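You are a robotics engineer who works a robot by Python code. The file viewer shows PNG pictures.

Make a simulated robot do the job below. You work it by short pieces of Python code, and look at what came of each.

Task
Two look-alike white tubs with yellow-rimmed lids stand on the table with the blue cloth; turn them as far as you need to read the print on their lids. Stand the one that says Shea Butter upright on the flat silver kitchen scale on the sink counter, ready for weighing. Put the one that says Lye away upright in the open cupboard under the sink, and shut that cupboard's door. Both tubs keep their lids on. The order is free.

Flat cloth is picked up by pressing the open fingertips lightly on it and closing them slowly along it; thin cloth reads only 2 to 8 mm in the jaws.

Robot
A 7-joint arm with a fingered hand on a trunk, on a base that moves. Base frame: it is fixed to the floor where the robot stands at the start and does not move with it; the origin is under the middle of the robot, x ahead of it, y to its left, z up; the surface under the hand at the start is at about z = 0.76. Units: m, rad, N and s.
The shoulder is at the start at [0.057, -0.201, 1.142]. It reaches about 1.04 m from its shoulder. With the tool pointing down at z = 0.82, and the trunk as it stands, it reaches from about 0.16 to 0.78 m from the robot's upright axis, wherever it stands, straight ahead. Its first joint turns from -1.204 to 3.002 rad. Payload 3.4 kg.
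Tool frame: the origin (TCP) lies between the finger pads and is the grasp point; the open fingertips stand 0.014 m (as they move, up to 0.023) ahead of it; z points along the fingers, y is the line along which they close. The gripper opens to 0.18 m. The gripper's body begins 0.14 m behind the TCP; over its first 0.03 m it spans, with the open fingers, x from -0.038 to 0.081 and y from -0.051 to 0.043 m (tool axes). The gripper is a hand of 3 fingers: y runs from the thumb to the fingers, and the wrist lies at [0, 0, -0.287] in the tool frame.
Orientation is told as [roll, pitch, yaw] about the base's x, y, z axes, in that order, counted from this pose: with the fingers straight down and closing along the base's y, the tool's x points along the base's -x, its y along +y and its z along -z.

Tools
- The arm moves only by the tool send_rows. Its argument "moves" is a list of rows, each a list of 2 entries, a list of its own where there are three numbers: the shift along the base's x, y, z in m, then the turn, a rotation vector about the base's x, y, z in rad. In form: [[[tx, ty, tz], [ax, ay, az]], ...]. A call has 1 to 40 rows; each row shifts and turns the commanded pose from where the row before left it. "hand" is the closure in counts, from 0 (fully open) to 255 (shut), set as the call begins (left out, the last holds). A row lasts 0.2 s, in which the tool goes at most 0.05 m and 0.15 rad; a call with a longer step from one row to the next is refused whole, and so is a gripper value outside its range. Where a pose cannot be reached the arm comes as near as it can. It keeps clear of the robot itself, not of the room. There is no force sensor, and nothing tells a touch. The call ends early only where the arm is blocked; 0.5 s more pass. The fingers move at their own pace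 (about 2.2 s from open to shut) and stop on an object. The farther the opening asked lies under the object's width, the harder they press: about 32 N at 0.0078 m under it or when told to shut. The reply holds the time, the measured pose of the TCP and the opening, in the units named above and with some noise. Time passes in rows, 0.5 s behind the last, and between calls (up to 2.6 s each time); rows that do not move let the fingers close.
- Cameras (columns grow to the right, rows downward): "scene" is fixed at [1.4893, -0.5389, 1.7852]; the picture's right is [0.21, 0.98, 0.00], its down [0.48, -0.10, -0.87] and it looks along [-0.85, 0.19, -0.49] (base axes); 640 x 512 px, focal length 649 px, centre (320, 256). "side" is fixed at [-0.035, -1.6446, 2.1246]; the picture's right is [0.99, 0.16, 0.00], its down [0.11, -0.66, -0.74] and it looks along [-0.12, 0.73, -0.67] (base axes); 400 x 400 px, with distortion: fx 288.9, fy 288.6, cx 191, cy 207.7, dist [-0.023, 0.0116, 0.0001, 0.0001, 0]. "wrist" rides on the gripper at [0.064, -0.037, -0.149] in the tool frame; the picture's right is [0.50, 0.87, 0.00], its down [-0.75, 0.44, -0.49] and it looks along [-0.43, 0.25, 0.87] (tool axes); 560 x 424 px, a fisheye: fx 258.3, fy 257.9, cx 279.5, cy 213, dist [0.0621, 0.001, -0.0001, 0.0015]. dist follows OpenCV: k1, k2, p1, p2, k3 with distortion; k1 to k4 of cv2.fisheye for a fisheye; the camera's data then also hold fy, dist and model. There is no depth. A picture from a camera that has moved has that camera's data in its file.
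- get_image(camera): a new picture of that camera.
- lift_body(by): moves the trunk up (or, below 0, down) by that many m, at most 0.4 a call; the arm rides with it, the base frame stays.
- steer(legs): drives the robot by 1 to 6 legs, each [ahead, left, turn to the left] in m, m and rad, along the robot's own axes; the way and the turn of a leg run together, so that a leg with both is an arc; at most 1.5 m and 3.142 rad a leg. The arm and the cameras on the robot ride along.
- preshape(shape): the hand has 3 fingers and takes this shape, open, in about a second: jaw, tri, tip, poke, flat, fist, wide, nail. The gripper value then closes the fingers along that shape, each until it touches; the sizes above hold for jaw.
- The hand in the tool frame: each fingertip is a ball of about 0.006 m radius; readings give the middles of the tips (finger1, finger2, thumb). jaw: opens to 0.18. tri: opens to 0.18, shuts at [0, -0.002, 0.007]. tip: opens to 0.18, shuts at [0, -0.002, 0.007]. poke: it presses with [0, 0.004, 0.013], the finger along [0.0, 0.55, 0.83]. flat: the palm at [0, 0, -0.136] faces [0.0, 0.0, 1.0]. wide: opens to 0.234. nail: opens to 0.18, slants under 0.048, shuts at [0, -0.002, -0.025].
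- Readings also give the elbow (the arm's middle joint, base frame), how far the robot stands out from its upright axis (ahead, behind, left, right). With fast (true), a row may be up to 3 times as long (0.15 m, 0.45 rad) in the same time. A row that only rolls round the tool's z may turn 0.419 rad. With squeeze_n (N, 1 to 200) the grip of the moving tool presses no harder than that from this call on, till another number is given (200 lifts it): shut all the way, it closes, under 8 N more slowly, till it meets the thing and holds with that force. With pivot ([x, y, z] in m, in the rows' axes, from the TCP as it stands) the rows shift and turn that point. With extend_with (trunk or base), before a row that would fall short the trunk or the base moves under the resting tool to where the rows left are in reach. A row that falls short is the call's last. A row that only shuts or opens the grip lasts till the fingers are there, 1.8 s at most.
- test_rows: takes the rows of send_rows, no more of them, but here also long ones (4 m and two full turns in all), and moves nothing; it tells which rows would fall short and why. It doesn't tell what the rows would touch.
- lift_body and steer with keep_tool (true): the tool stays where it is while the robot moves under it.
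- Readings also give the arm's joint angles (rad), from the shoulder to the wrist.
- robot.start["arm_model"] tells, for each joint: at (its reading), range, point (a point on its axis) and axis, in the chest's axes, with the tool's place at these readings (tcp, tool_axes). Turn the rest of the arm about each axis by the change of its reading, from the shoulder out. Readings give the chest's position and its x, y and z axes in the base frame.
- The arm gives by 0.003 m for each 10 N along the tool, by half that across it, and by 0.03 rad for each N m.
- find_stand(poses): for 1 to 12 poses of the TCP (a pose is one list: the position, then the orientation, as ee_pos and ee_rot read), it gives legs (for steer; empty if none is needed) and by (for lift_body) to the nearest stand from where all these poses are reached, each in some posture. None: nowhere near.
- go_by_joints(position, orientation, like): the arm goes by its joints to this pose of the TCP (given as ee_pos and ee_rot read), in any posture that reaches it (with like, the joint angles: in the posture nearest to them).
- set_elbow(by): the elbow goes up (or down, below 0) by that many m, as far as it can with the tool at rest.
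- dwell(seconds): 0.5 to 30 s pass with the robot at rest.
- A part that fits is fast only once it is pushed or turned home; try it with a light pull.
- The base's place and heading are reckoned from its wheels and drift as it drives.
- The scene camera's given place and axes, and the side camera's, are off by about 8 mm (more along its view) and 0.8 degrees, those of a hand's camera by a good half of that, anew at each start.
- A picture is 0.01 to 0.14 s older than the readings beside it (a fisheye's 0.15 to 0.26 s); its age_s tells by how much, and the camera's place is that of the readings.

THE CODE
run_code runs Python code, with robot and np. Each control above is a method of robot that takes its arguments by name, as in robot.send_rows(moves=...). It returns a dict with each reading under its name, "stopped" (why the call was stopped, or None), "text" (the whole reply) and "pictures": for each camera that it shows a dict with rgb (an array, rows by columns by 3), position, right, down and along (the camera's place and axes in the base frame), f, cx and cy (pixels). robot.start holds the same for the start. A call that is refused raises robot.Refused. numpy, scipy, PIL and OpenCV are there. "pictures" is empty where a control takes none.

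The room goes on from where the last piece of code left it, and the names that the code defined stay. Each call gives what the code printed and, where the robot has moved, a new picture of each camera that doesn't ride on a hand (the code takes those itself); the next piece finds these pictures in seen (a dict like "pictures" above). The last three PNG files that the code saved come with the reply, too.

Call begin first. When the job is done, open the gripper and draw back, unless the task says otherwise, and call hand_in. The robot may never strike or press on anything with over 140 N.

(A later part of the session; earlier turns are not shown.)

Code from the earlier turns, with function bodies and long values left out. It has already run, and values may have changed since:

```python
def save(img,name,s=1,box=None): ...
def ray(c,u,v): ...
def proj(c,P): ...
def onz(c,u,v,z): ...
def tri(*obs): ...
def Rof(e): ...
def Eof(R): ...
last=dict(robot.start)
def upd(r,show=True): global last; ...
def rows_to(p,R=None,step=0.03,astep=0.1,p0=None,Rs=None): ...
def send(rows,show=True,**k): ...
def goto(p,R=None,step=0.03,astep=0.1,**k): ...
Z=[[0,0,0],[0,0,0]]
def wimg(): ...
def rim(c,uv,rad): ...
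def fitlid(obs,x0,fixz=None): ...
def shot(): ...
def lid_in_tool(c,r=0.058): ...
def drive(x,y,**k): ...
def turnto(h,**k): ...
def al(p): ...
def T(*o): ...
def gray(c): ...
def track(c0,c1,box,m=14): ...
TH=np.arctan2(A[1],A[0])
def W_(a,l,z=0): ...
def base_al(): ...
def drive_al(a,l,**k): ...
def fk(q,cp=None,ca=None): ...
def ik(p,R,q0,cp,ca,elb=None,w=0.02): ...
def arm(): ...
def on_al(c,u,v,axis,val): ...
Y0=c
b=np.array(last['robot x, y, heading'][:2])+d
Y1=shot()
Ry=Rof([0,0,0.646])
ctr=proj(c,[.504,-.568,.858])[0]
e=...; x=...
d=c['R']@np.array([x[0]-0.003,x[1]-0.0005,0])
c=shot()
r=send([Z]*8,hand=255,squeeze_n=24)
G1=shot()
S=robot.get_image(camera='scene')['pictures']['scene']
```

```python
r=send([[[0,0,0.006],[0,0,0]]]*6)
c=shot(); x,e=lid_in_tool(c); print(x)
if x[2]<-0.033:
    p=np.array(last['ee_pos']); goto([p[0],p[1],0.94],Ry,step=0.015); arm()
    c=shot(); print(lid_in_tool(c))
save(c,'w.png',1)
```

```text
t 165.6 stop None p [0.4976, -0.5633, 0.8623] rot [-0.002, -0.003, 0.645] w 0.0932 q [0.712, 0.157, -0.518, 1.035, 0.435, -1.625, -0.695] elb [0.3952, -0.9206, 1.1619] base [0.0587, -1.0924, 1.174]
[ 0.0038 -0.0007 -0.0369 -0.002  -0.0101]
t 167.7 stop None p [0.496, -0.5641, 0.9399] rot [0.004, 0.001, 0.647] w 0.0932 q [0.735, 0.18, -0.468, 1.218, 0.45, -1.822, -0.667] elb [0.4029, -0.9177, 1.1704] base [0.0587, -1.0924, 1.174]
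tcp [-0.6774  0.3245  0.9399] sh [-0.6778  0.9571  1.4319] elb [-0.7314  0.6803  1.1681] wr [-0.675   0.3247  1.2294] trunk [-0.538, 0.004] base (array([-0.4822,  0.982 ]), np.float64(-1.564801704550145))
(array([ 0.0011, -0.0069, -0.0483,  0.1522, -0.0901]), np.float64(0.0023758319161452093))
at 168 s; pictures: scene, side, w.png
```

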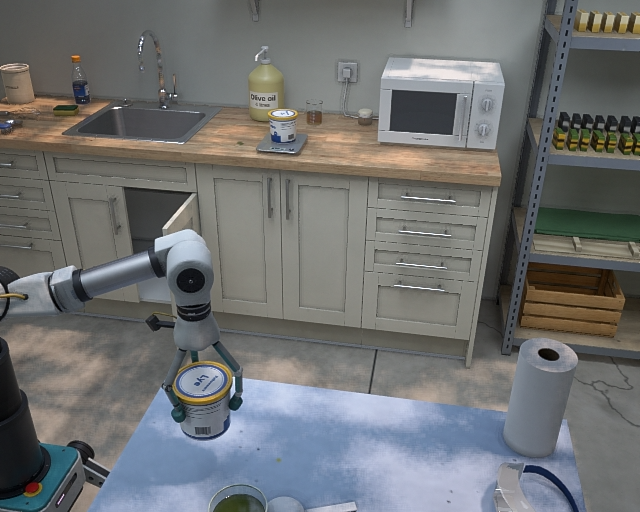

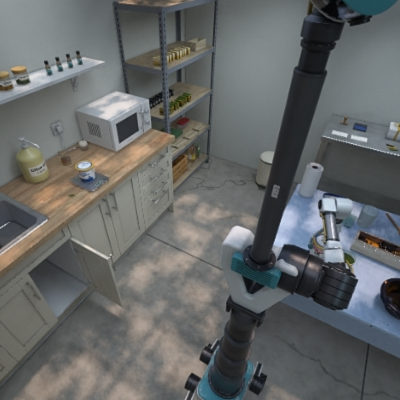

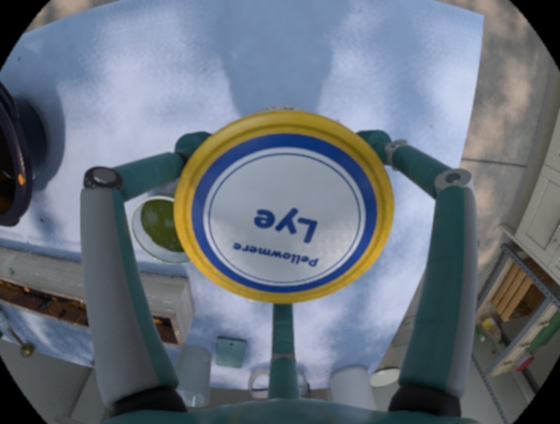

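```python
LB=(228,200,322,272)
print(track(G1,c,LB))
drive_al(-0.30,1.26)
turnto(TH); arm()
c=shot(); print(track(G1,c,LB),lid_in_tool(c)); save(c,'w.png',2); E1=c
```

```text
(0.25, 0.0, 0.99)
leg [-0.27693655699027003, 0.18387279341917137, 0]
t 171.2 stop None p [0.2231, -0.7494, 0.9404] rot [-0.001, 0.002, 0.645] w 0.0932 q [0.737, 0.182, -0.466, 1.213, 0.452, -1.822, -0.67] elb [0.1336, -1.1007, 1.1694] base [-0.2129, -1.2763, 1.177]
base al (array([-0.3044,  1.2576]), np.float64(-1.5618017045501449))
t 176.2 stop None p [-0.7399, -0.8307, 0.9403] rot [0.001, 0.004, 2.204] w 0.0928 q [0.737, 0.178, -0.469, 1.213, 0.449, -1.824, -0.667] elb [-0.3884, -0.9243, 1.1698] base [-0.2172, -1.2773, 2.733]
tcp [0.3551 1.0543 0.9403] sh [-0.2784  1.0641  1.433 ] elb [-0.0017  1.0077  1.1697] wr [0.3547 1.0597 1.2301] trunk [-0.538, 0.004] base (array([-0.3009,  1.2602]), np.float64(-0.005801704550144837))
(-1.25, -0.25, 0.98) (array([ 0.0032, -0.    , -0.039 , -0.024 ,  0.0001]), np.float64(0.00026815111212410704))
at 177 s; pictures: scene, side, w.png
```

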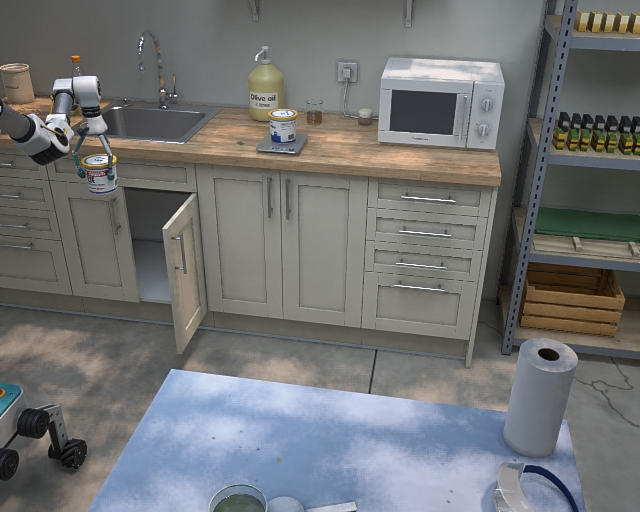

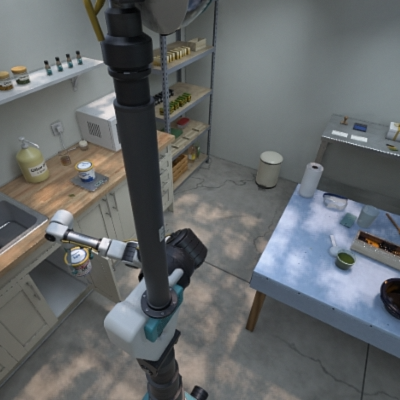

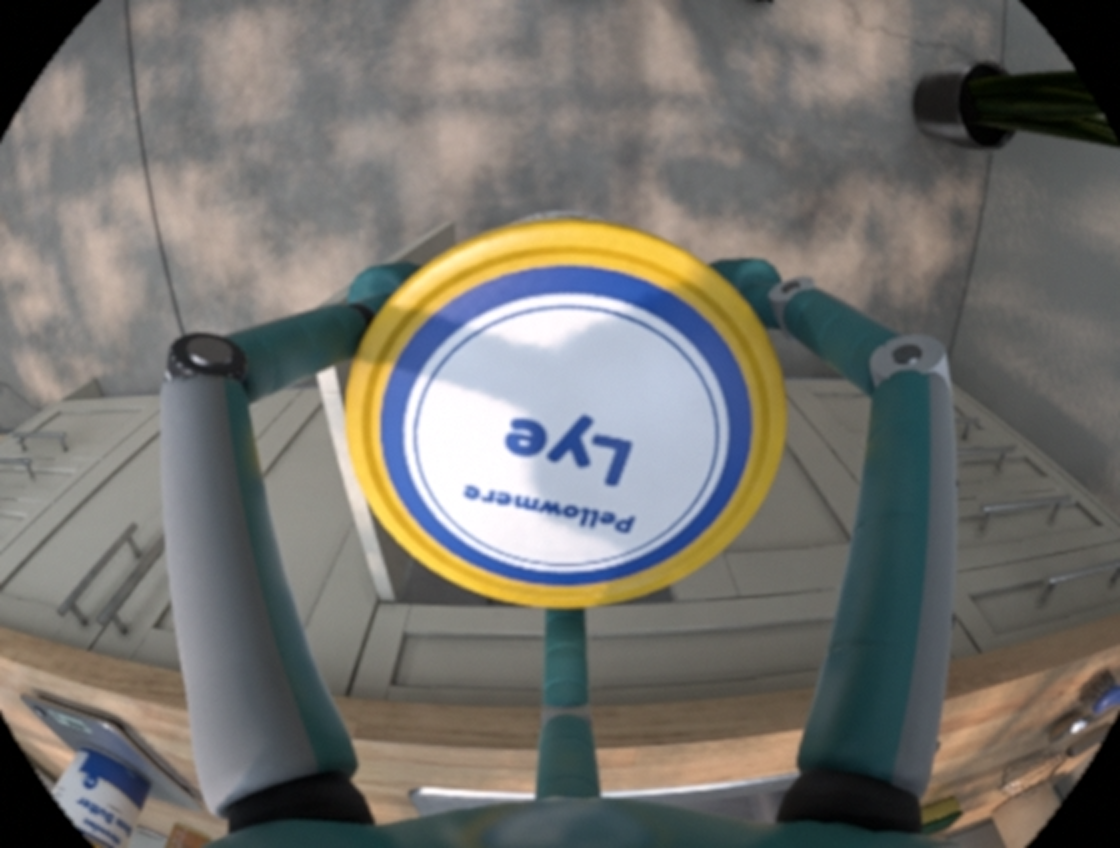

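```python
print('door bot free',on_al(E1,455,222,2,0.144),'open top left',on_al(E1,672,601,2,0.715),'top right',on_al(E1,396,602,2,0.712))
Rc=Rof([0,0,TH-0.524])
goto(W_(0.355,1.06,0.80),Rc,step=0.02); arm()
upd(robot.lift_body(by=-0.26)); arm()
upd(robot.lift_body(by=-0.265)); arm()
E2=shot(); print(track(G1,E2,LB)); save(E2,'w.png',2)
```

```text
door bot free [0.3887 0.8671 0.144 ] open top left [0.7107 1.1709 0.715 ] top right [0.7154 0.8667 0.712 ]
t 179.4 stop None p [-0.7422, -0.8365, 0.8026] rot [-0.002, -0.006, 2.213] w 0.0928 q [0.73, 0.11, -0.567, 0.826, 0.436, -1.445, -0.723] elb [-0.4005, -0.9489, 1.163] base [-0.2158, -1.2785, 2.738]
tcp [0.3549 1.0605 0.8026] sh [-0.2785  1.0611  1.4318] elb [-0.0026  1.0336  1.1632] wr [0.3539 1.0673 1.0914] trunk [-0.538, 0.004] base (array([-0.3026,  1.2608]), np.float64(-0.0008017045501449438))
t 183.3 stop None p [-0.7426, -0.837, 0.5427] rot [-0.002, -0.004, 2.213] w 0.0925 q [0.709, 0.122, -0.482, 1.016, 0.358, -1.538, -0.717] elb [-0.3935, -0.9436, 0.8718] base [-0.2159, -1.2785, 2.738]
tcp [0.3551 1.0611 0.5427] sh [-0.2514  1.0611  1.1716] elb [-0.0071  1.027   0.8745] wr [0.353  1.0673 0.8333] trunk [-0.278, 0.264] base (array([-0.3025,  1.2608]), np.float64(-0.0008017045501449438))
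t 187.3 stop None p [-0.7427, -0.8388, 0.2778] rot [0.0, 0.002, 2.213] w 0.0928 q [0.812, 0.227, -0.436, 1.599, 0.311, -1.735, -0.613] elb [-0.3851, -0.9074, 0.543] base [-0.2159, -1.2786, 2.738]
tcp [0.3545 1.0628 0.2778] sh [-0.1228  1.0611  0.8993] elb [-0.0004  0.9867  0.5408] wr [0.3541 1.0671 0.5677] trunk [-0.013, 0.529] base (array([-0.3026,  1.2609]), np.float64(-0.0008017045501449438))
(-1.5, -0.75, 0.98)
at 188 s; pictures: scene, side, w.png
```

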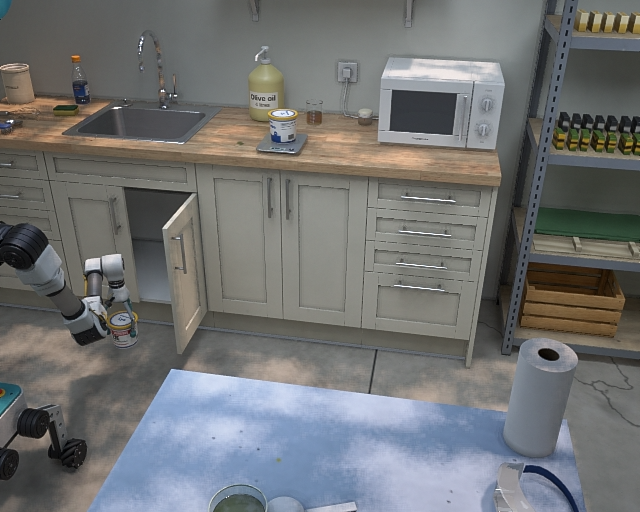

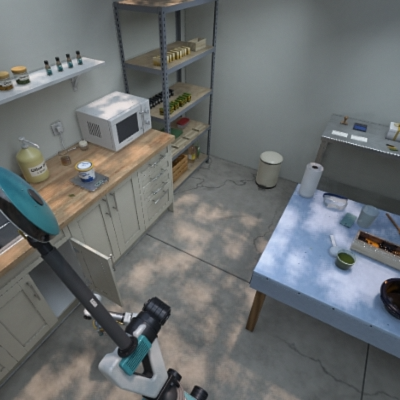

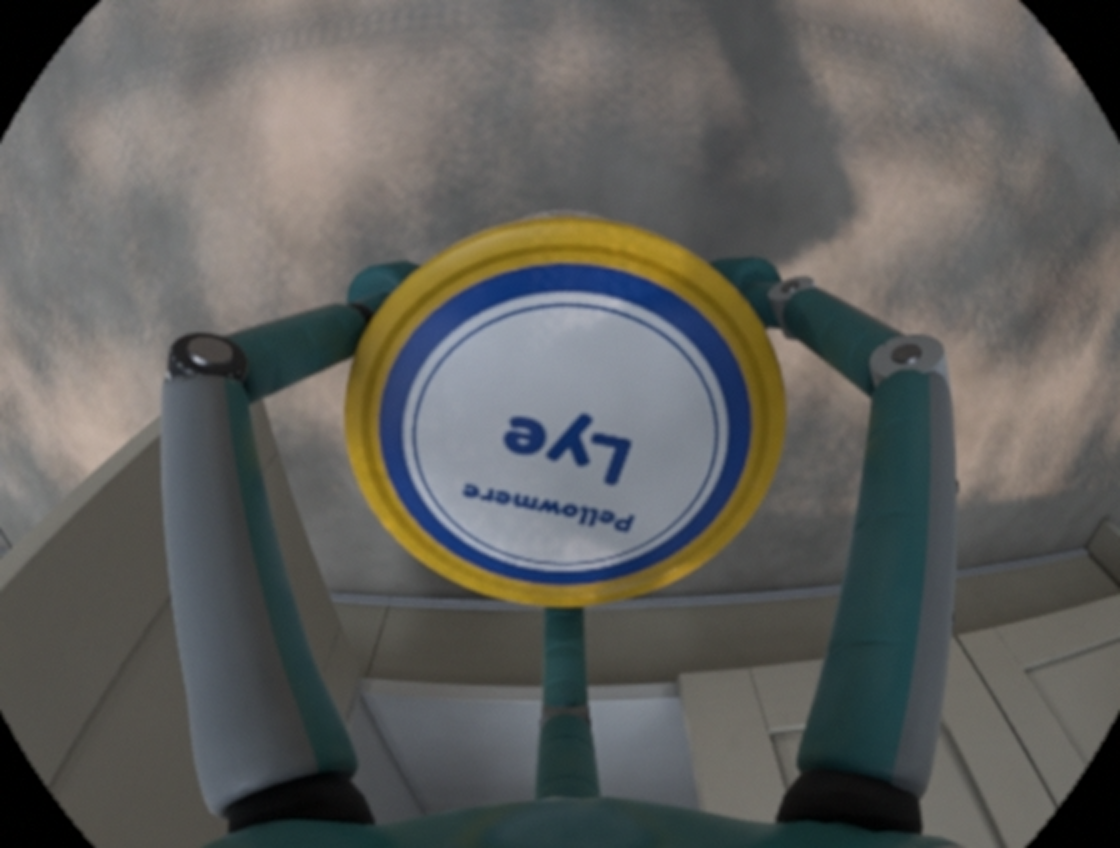

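```python
print('left door bot',on_al(E2,678,675,2,0.1436),'floor fr',on_al(E2,360,693,2,0.1628))
drive_al(-0.25,1.29); arm()
ba,bl=base_al()[0]
goto(W_(ba+0.66,1.02,0.27),Rc,step=0.015); arm()
upd(robot.set_elbow(by=-0.04)); arm()
drive_al(-0.06,1.29); arm()
E3=shot(); print(track(G1,E3,LB)); save(E3,'w.png',2)
```

```text
left door bot [0.715  1.1761 0.1436] floor fr [0.7278 0.867  0.1628]
leg [0.05264214047685801, 0.02917695985803713, 0]
t 189.6 stop None p [-0.801, -0.8418, 0.2767] rot [0.0, 0.002, 2.213] w 0.0929 q [0.813, 0.227, -0.438, 1.595, 0.307, -1.731, -0.613] elb [-0.4402, -0.911, 0.5379] base [-0.274, -1.2799, 2.732]
base al (array([-0.2496,  1.2849]), np.float64(-0.006801704550144727))
tcp [0.4069 1.0884 0.2767] sh [-0.0692  1.0861  0.8988] elb [0.0534 1.0127 0.5402] wr [0.4079 1.0931 0.5664] trunk [-0.015, 0.527] base (array([-0.2496,  1.2849]), np.float64(-0.006801704550144727))
t 191.2 stop None p [-0.7784, -0.7783, 0.2703] rot [-0.003, 0.001, 2.214] w 0.0929 q [0.808, 0.318, -0.374, 1.567, 0.377, -1.689, -0.696] elb [-0.4271, -0.8786, 0.5501] base [-0.274, -1.2799, 2.732]
tcp [0.411  1.0211 0.2703] sh [-0.0701  1.0877  0.8988] elb [0.0493 0.9777 0.5485] wr [0.4106 1.027  0.56  ] trunk [-0.015, 0.527] base (array([-0.2496,  1.2849]), np.float64(-0.006801704550144727))
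t 192.5 stop None p [-0.778, -0.7782, 0.2705] rot [-0.003, -0.001, 2.214] w 0.0929 q [0.794, 0.07, -0.098, 1.51, 0.084, -1.738, -0.956] elb [-0.4593, -0.9579, 0.5338] base [-0.274, -1.28, 2.732]
tcp [0.4107 1.0209 0.2705] sh [-0.0709  1.0888  0.8994] elb [0.0492 1.0639 0.5333] wr [0.4095 1.0274 0.5608] trunk [-0.015, 0.527] base (array([-0.2497,  1.285 ]), np.float64(-0.006801704550144727))
leg [0.18963338970520224, 0.006323084889155564, 0]
t 194.3 stop None p [-0.9509, -0.7086, 0.2705] rot [-0.005, -0.001, 2.214] w 0.0929 q [0.796, 0.07, -0.101, 1.51, 0.084, -1.738, -0.955] elb [-0.6325, -0.8876, 0.5337] base [-0.4469, -1.2138, 2.731]
base al (array([-0.0647,  1.2918]), np.float64(-0.007801704550145061))
tcp [0.597  1.0246 0.2705] sh [0.1187 1.0933 0.8994] elb [0.2394 1.0686 0.5335] wr [0.5998 1.0334 0.5617] trunk [-0.015, 0.527] base (array([-0.0647,  1.2918]), np.float64(-0.007801704550145061))
(-1.5, -1.5, 0.96)
at 195 s; pictures: scene, side, w.png
```

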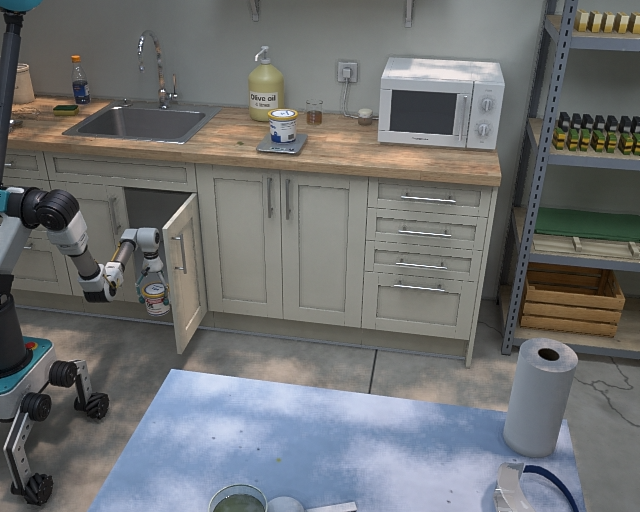

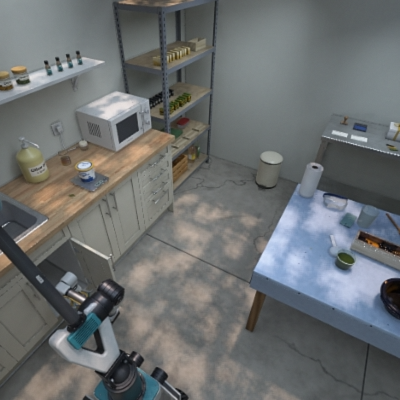

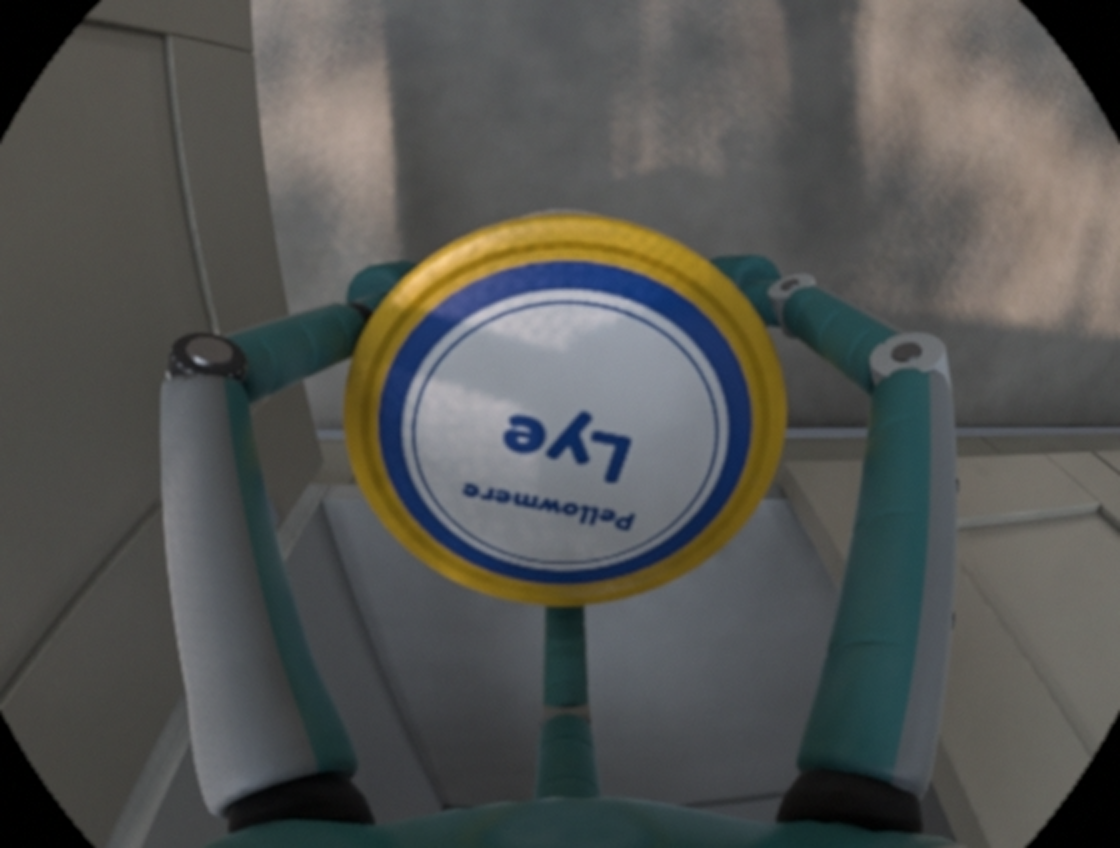

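```python
print('left door bot',on_al(E3,786,461,2,0.1436),'floor fr',on_al(E3,323,499,2,0.1628))
print('fr',T((E2,360,693),(E3,323,499)))
drive_al(0.04,1.29); arm()
E4=shot(); save(E4,'a.png',2)
S=robot.get_image(camera='scene')['pictures']['scene']; save(S,'b.png',4,(30,160,230,360))
```

```text
left door bot [0.7061 1.1772 0.1436] floor fr [0.7241 0.8678 0.1628]
fr (array([0.7211, 0.8701, 0.1667]), array([0.0002, 0.0002]))
leg [0.10485407348649388, -0.0009430608039167955, 0]
t 196.4 stop None p [-1.0476, -0.6667, 0.27] rot [-0.004, -0.003, 2.215] w 0.0933 q [0.796, 0.07, -0.101, 1.51, 0.084, -1.738, -0.955] elb [-0.7279, -0.8439, 0.5336] base [-0.5445, -1.1702, 2.735]
base al (array([0.0422, 1.29  ]), np.float64(-0.0038017045501450575))
tcp [0.7024 1.024  0.27  ] sh [0.2226 1.093  0.8996] elb [0.3435 1.0683 0.5337] wr [0.7039 1.0333 0.562 ] trunk [-0.015, 0.527] base (array([0.0422, 1.29  ]), np.float64(-0.0038017045501450575))
at 197 s; pictures: scene, side, a.png, b.png
```

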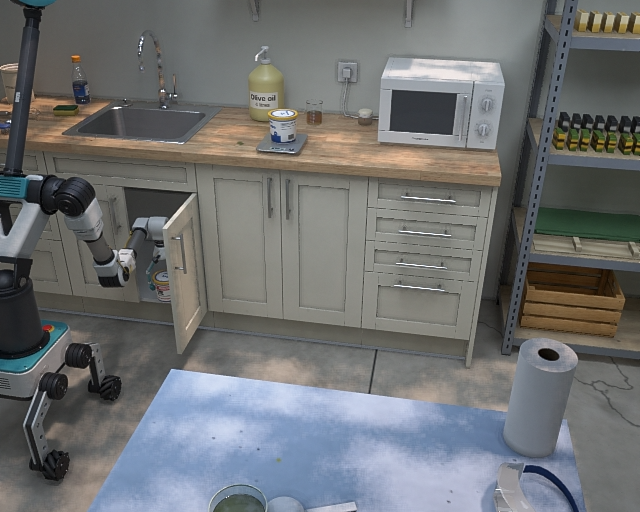

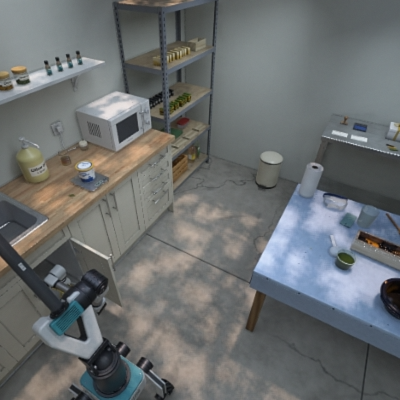

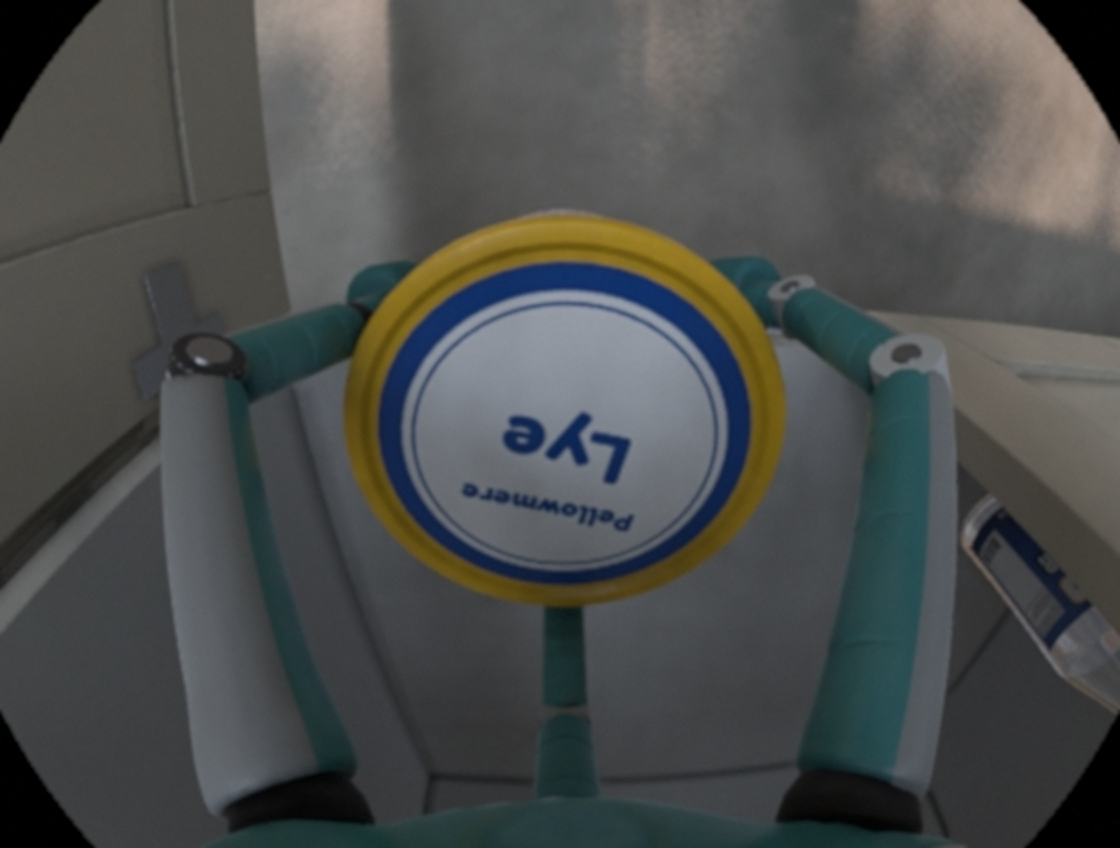

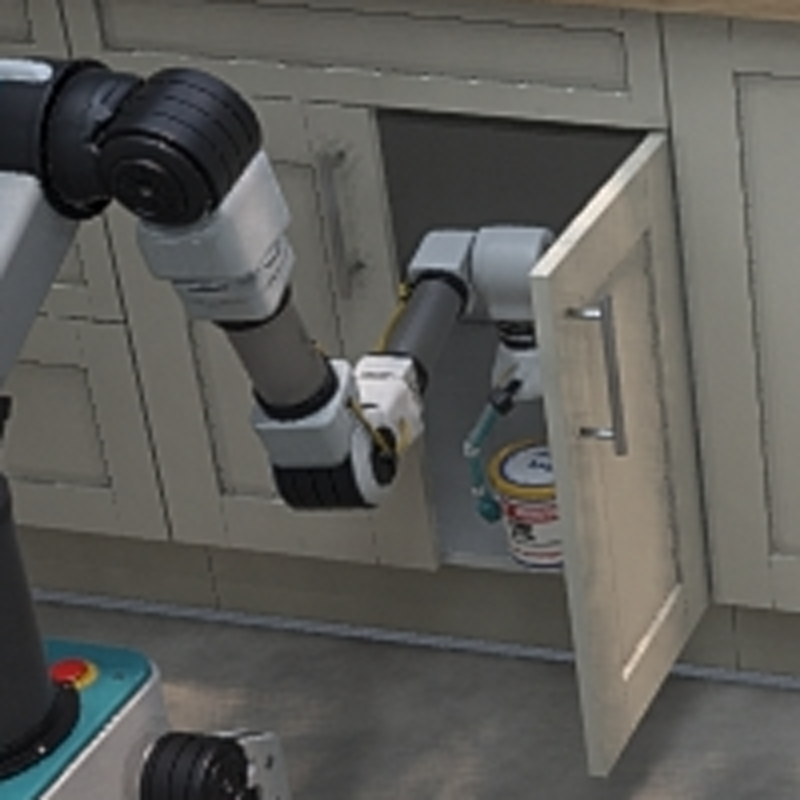

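```python
print('bottle',on_al(E4,965,530,2,0.163))
goto(W_(0.70,1.003,0.265),Rc,step=0.008); arm()
drive_al(0.06,1.245,keep_tool=True); arm()
E5=shot(); save(E5,'a.png',2)
S=robot.get_image(camera='scene')['pictures']['scene']; save(S,'b.png',4,(30,160,230,360))
D=robot.get_image(camera='side')['pictures']['side']; save(D,'c.png',6,(0,220,150,370))
```

```text
bottle [0.8704 1.3483 0.163 ]
t 198.6 stop None p [-1.0384, -0.6469, 0.2644] rot [-0.004, -0.003, 2.215] w 0.0933 q [0.792, 0.101, -0.08, 1.497, 0.108, -1.721, -0.981] elb [-0.7233, -0.8328, 0.5337] base [-0.5444, -1.1703, 2.735]
tcp [0.7017 1.0022 0.2644] sh [0.2226 1.0927 0.8994] elb [0.3418 1.0555 0.534 ] wr [0.7016 1.0108 0.5562] trunk [-0.015, 0.527] base (array([0.0421, 1.29  ]), np.float64(-0.0038017045501450575))
leg [0.018082043928600064, -0.04497110195508874, 0]
t 200.4 stop None p [-1.0377, -0.6487, 0.2662] rot [-0.002, 0.004, 2.215] w 0.0933 q [0.742, 0.045, -0.122, 1.567, 0.065, -1.745, -0.929] elb [-0.7153, -0.8148, 0.526] base [-0.5458, -1.1212, 2.736]
base al (array([0.0626, 1.2454]), np.float64(-0.0028017045501447235))
tcp [0.7004 1.0036 0.2662] sh [0.2391 1.0479 0.8989] elb [0.3401 1.0332 0.5265] wr [0.7012 1.0084 0.5558] trunk [-0.015, 0.527] base (array([0.0626, 1.2454]), np.float64(-0.0028017045501447235))
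at 201 s; pictures: scene, side, a.png, b.png, c.png
```

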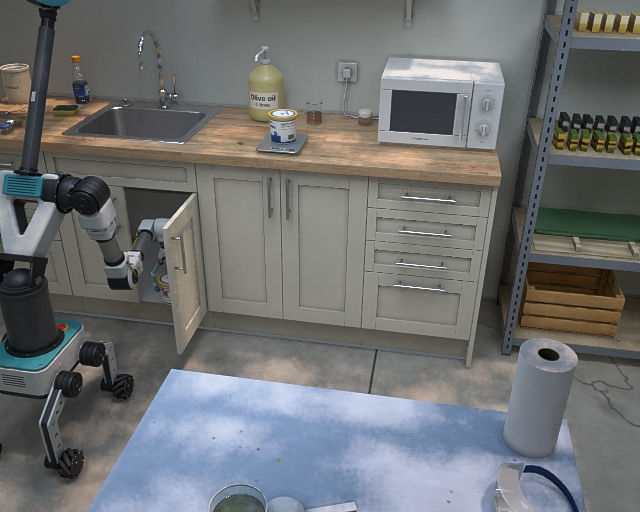

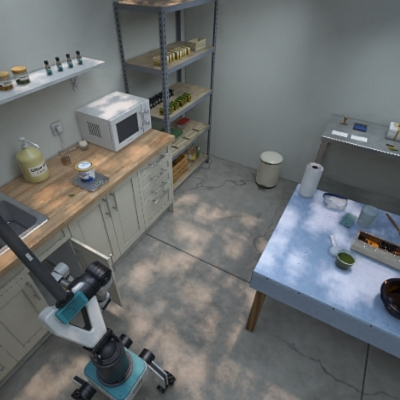

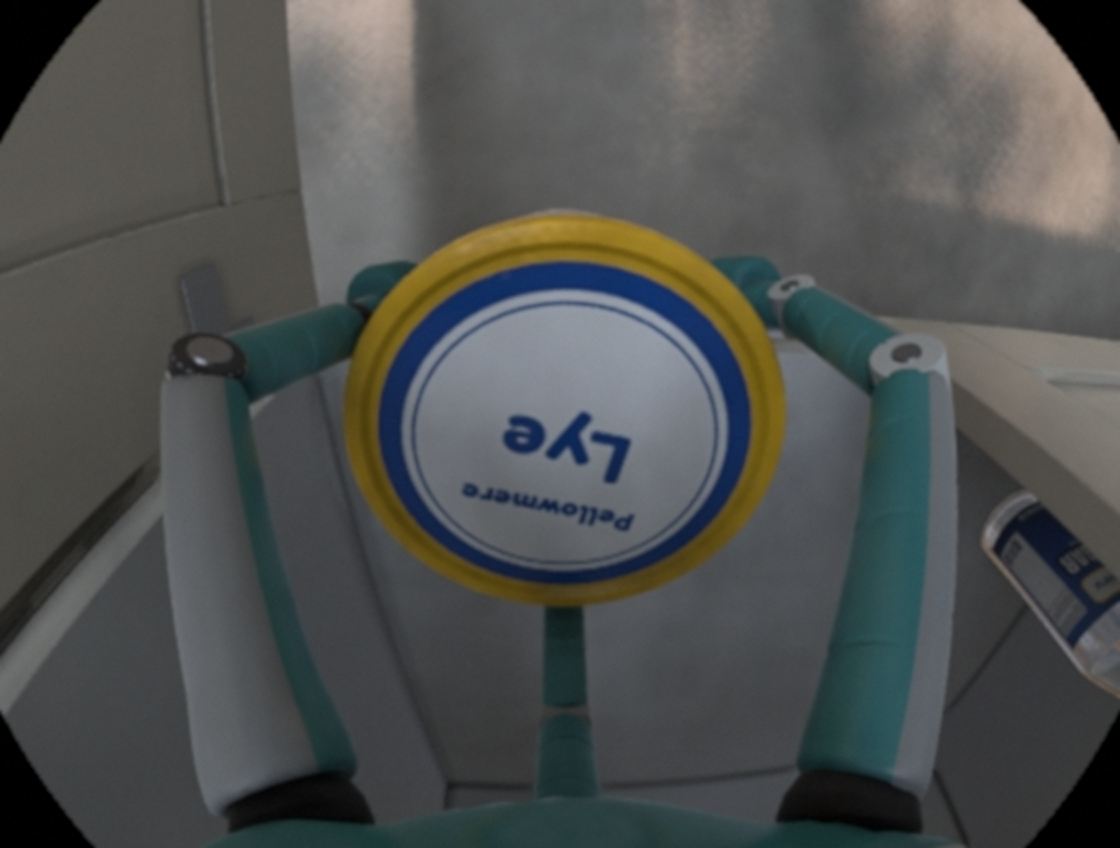

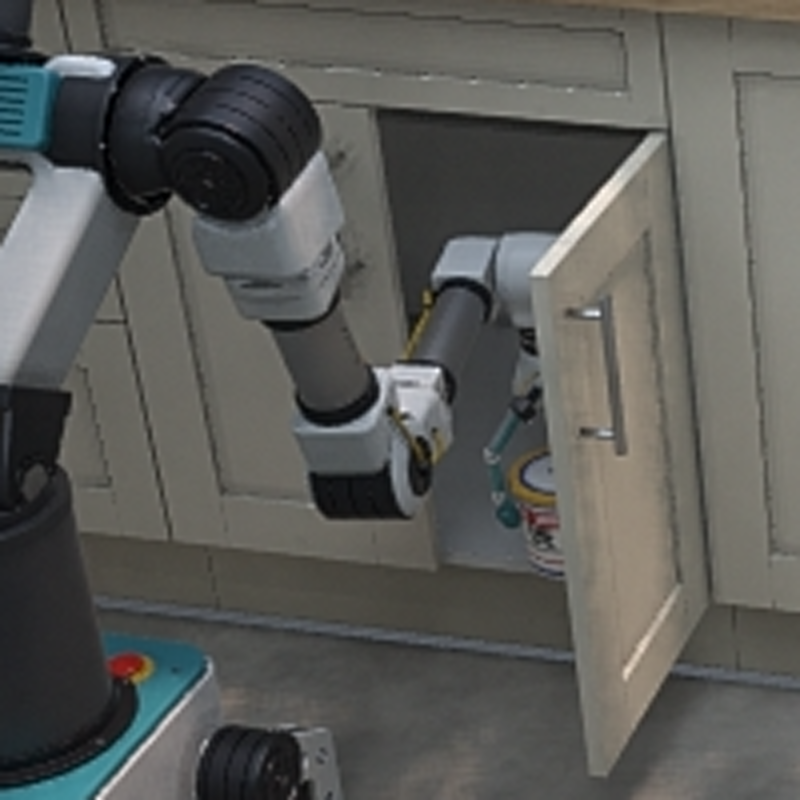

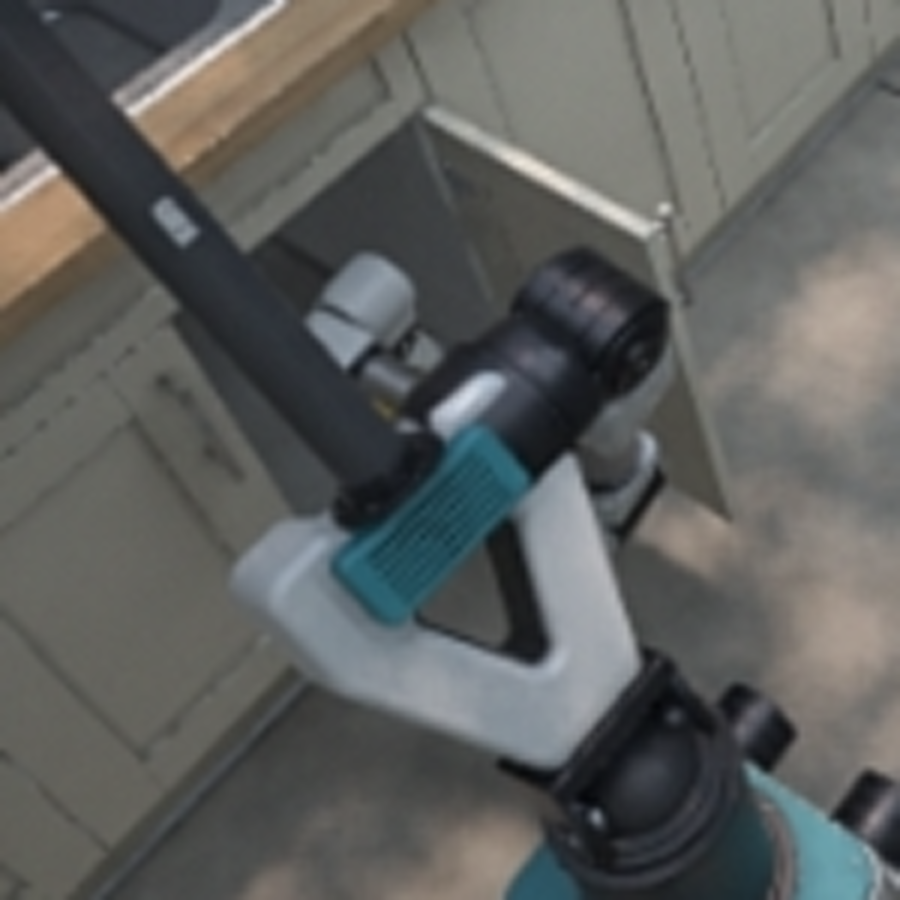

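```python
drive_al(0.13,1.245); arm()
for a in (0.81,0.86):
    goto(W_(a,1.005,0.262),Rc,step=0.012); arm()
    if last['stopped']: break
E6=shot(); print(track(G1,E6,LB),lid_in_tool(E6)); save(E6,'a.png',2)
S=robot.get_image(camera='scene')['pictures']['scene']; save(S,'b.png',4,(30,160,230,360))
```

```text
leg [0.06745568880441138, 0.00034882628003741914, 0]
t 202.2 stop None p [-1.1004, -0.6222, 0.2659] rot [-0.002, 0.004, 2.215] w 0.0933 q [0.742, 0.045, -0.122, 1.567, 0.065, -1.745, -0.927] elb [-0.7765, -0.7918, 0.5291] base [-0.6027, -1.096, 2.74]
base al (array([0.1248, 1.2445]), np.float64(0.00119829544985528))
tcp [0.7684 1.0037 0.2659] sh [0.3074 1.0484 0.8995] elb [0.4083 1.0341 0.5271] wr [0.7694 1.0095 0.5562] trunk [-0.015, 0.527] base (array([0.1248, 1.2445]), np.float64(0.00119829544985528))
t 203.5 stop None p [-1.1394, -0.6063, 0.2604] rot [0.004, 0.002, 2.215] w 0.0933 q [0.848, 0.049, -0.138, 1.415, 0.087, -1.691, -0.922] elb [-0.8119, -0.7715, 0.5386] base [-0.6024, -1.096, 2.74]
tcp [0.8106 1.0044 0.2604] sh [0.3072 1.0482 0.8995] elb [0.4469 1.0329 0.5399] wr [0.8092 1.0099 0.5518] trunk [-0.015, 0.527] base (array([0.1246, 1.2444]), np.float64(0.00119829544985528))
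t 205.0 stop None p [-1.1837, -0.5875, 0.2618] rot [-0.004, 0.0, 2.215] w 0.0933 q [0.988, 0.051, -0.168, 1.216, 0.108, -1.632, -0.913] elb [-0.8575, -0.7515, 0.5627] base [-0.6025, -1.096, 2.74]
tcp [0.8587 1.0045 0.2618] sh [0.3077 1.0482 0.8995] elb [0.4959 1.033  0.5627] wr [0.8585 1.0128 0.5528] trunk [-0.015, 0.527] base (array([0.1247, 1.2445]), np.float64(0.00119829544985528))
(-2.25, -1.5, 0.97) (array([ 0.0034, -0.0002, -0.0389, -0.0165,  0.0097]), np.float64(0.0002376152651262539))
at 206 s; pictures: scene, side, a.png, b.png
```

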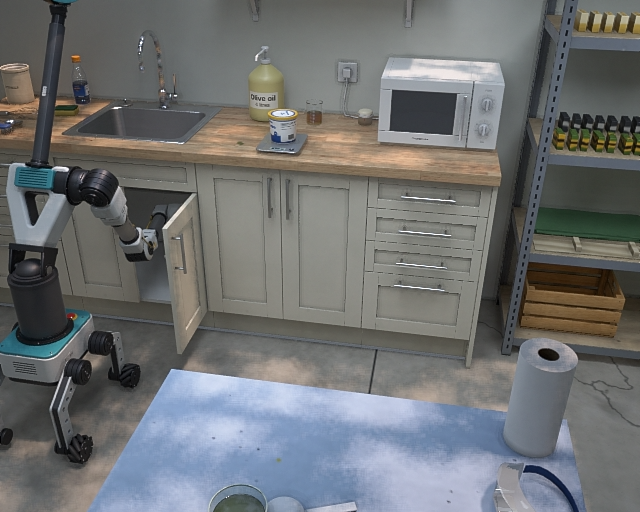

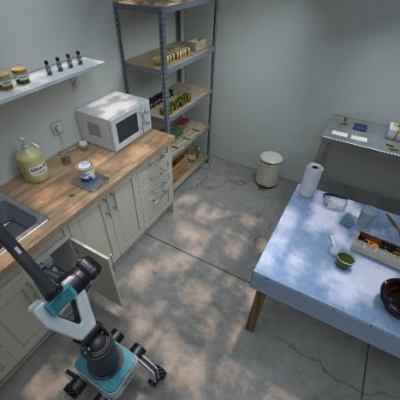

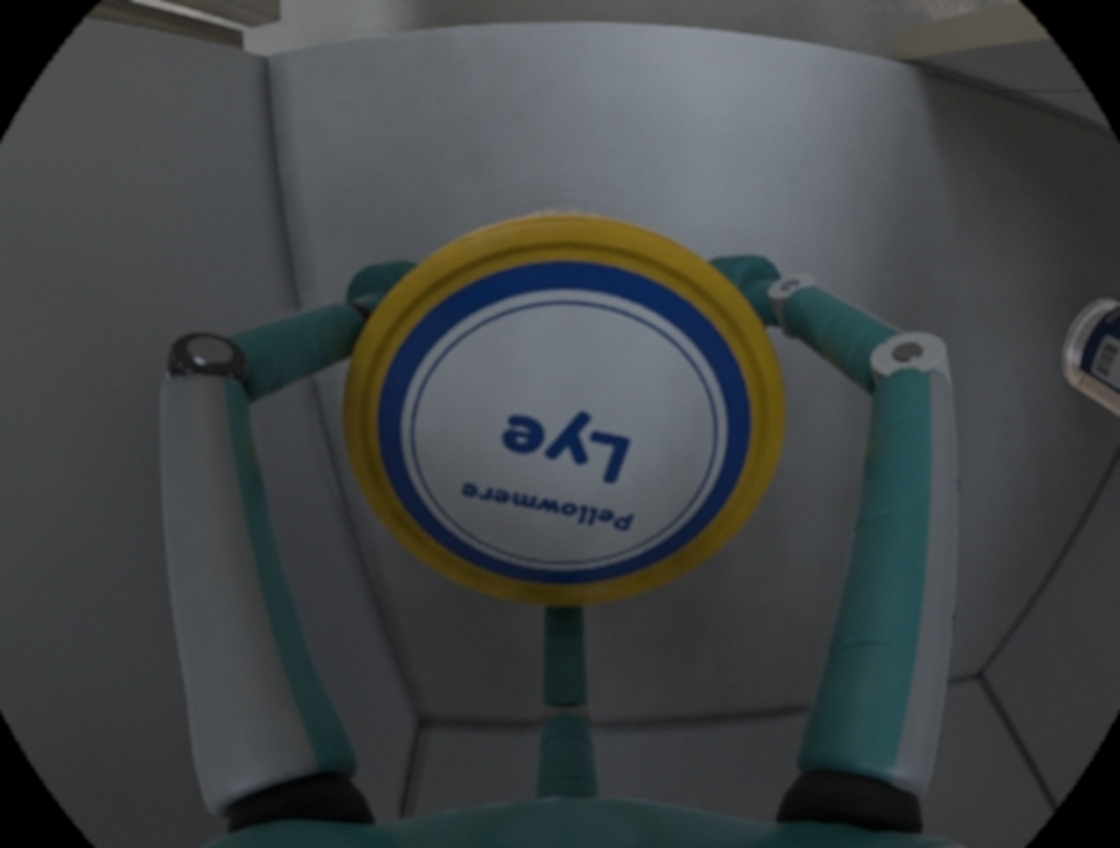

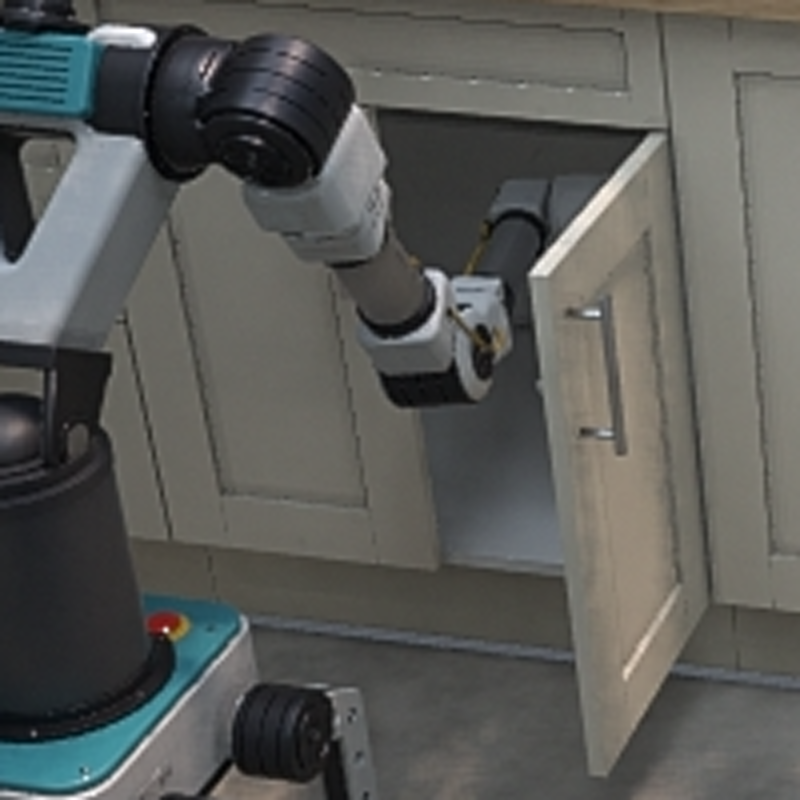

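```python
print('fr',T((E3,323,499),(E6,268,57)),T((E2,360,693),(E6,268,57)),'front edge',on_al(E6,570,21,2,0.163))
goto(W_(0.86,1.005,0.246),Rc,step=0.006)
c0=shot(); z0=c0['tcp'][2]
for i in range(7):
    send([[[0,0,-0.0025],[0,0,0]]],show=False); c=shot()
    lag=c['tcp'][2]-(z0-0.0025*(i+1))
    print(i,al(c['tcp']),'lag',round(lag,4),last['ee_rot'],last['gripper_width'],'lid',track(c0,c,LB),'corner',track(c0,c,(112,18,150,45),m=12),'back',track(c0,c,(196,345,230,375)))
    if lag>0.003: break
```

```text
fr (array([0.7257, 0.866 , 0.161 ]), array([0.0006, 0.0006])) (array([0.7263, 0.8673, 0.1639]), array([0.0004, 0.0004])) front edge [0.7239 1.0087 0.163 ]
t 206.7 stop None p [-1.1854, -0.5879, 0.2472] rot [-0.004, 0.0, 2.215] w 0.0933 q [0.995, 0.051, -0.176, 1.164, 0.112, -1.585, -0.909] elb [-0.858, -0.7539, 0.5624] base [-0.6025, -1.096, 2.74]
0 [0.8598 1.0057 0.2438] lag -0.001 [-0.004, 0.0, 2.215] 0.0933 lid (0.0, 0.0, 1.0) corner (-1.0, 0.0, 0.98) back (0.0, 1.5, 0.96)
1 [0.8595 1.0049 0.2419] lag -0.0004 [-0.004, 0.0, 2.215] 0.0933 lid (0.0, 0.0, 1.0) corner (-2.75, -0.25, 0.98) back (-0.25, 2.5, 0.97)
2 [0.8598 1.0056 0.239 ] lag -0.0008 [-0.004, 0.0, 2.215] 0.0933 lid (0.0, 0.0, 1.0) corner (-4.25, -0.75, 0.99) back (-0.75, 3.25, 0.97)
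3 [0.8605 1.0056 0.2376] lag 0.0003 [-0.004, 0.0, 2.215] 0.0933 lid (0.0, 0.0, 1.0) corner (-5.5, -0.75, 0.98) back (-0.75, 4.75, 0.96)
4 [0.8611 1.0046 0.2335] lag -0.0013 [-0.004, 0.0, 2.215] 0.0933 lid (0.0, 0.0, 1.0) corner (-7.75, -1.5, 0.98) back (-1.5, 6.0, 0.96)
5 [0.8605 1.0056 0.2337] lag 0.0014 [-0.003, -0.002, 2.215] 0.0929 lid (-0.25, 0.5, 0.99) corner (-8.25, -1.75, 0.98) back (-1.5, 6.25, 0.97)
6 [0.8611 1.0053 0.2334] lag 0.0036 [-0.005, -0.002, 2.212] 0.0926 lid (0.0, 0.5, 0.99) corner (-8.25, -2.25, 0.98) back (-1.25, 6.5, 0.97)
at 214 s; pictures: scene, side
```

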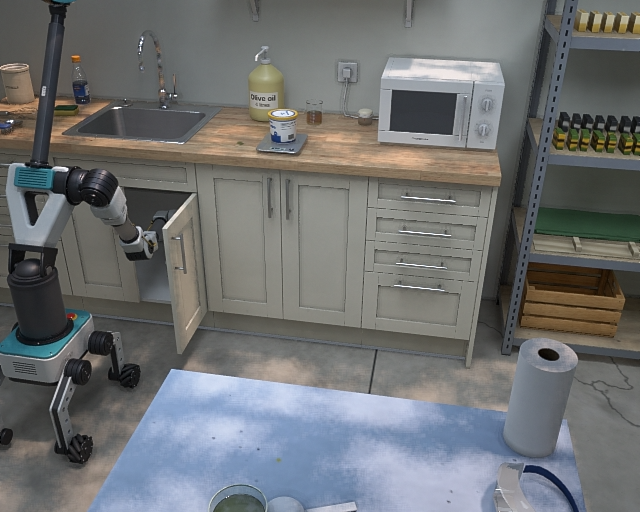

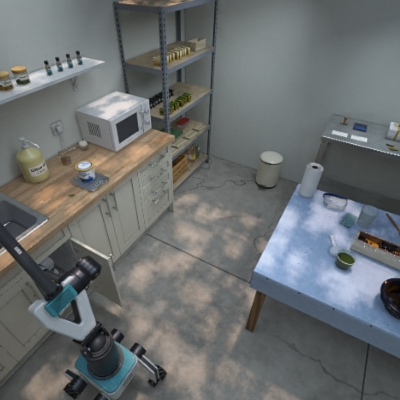

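```python
send([[[0,0,0.003],[0,0,0]]],show=False)
r=send([Z]*7,hand=0)
c=shot(); print(lid_in_tool(c))
goto(W_(0.86,1.005,0.305),Rc,step=0.01); arm()
c=shot(); ctr=proj(c,W_(0.86,1.005,0.27))[0]
print('lid',al(np.append(fitlid([(c,rim(c,ctr,95))],[*W_(0.86,1.005)[:2],.27,.058],0.27)[0][:2],0)),fitlid([(c,rim(c,ctr,95))],[*W_(0.86,1.005)[:2],.27,.058],0.27))
save(c,'a.png',2)
S=robot.get_image(camera='scene')['pictures']['scene']; save(S,'b.png',4,(30,160,230,360))
```

```text
t 217.9 stop None p [-1.1866, -0.5888, 0.2325] rot [-0.004, -0.002, 2.215] w 0.1786 q [0.998, 0.052, -0.183, 1.115, 0.117, -1.539, -0.909] elb [-0.8599, -0.754, 0.5618] base [-0.6025, -1.096, 2.74]
(array([ 0.0032, -0.0026, -0.0375, -0.0113,  0.01  ]), np.float64(0.00016020454265337783))
t 220.5 stop None p [-1.1829, -0.5874, 0.3059] rot [0.006, 0.002, 2.214] w 0.1786 q [0.99, 0.056, -0.15, 1.333, 0.117, -1.749, -0.915] elb [-0.8549, -0.7511, 0.5621] base [-0.6025, -1.096, 2.74]
tcp [0.858  1.0041 0.3059] sh [0.3077 1.0477 0.8998] elb [0.4968 1.0299 0.5637] wr [0.8581 1.0077 0.5959] trunk [-0.015, 0.527] base (array([0.1247, 1.2445]), np.float64(0.00119829544985528))
lid [0.857 1.006 0.   ] (array([-1.1828, -0.5896,  0.27  ,  0.0578]), np.float64(0.00016481539631658997))
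at 221 s; pictures: scene, side, a.png, b.png
```

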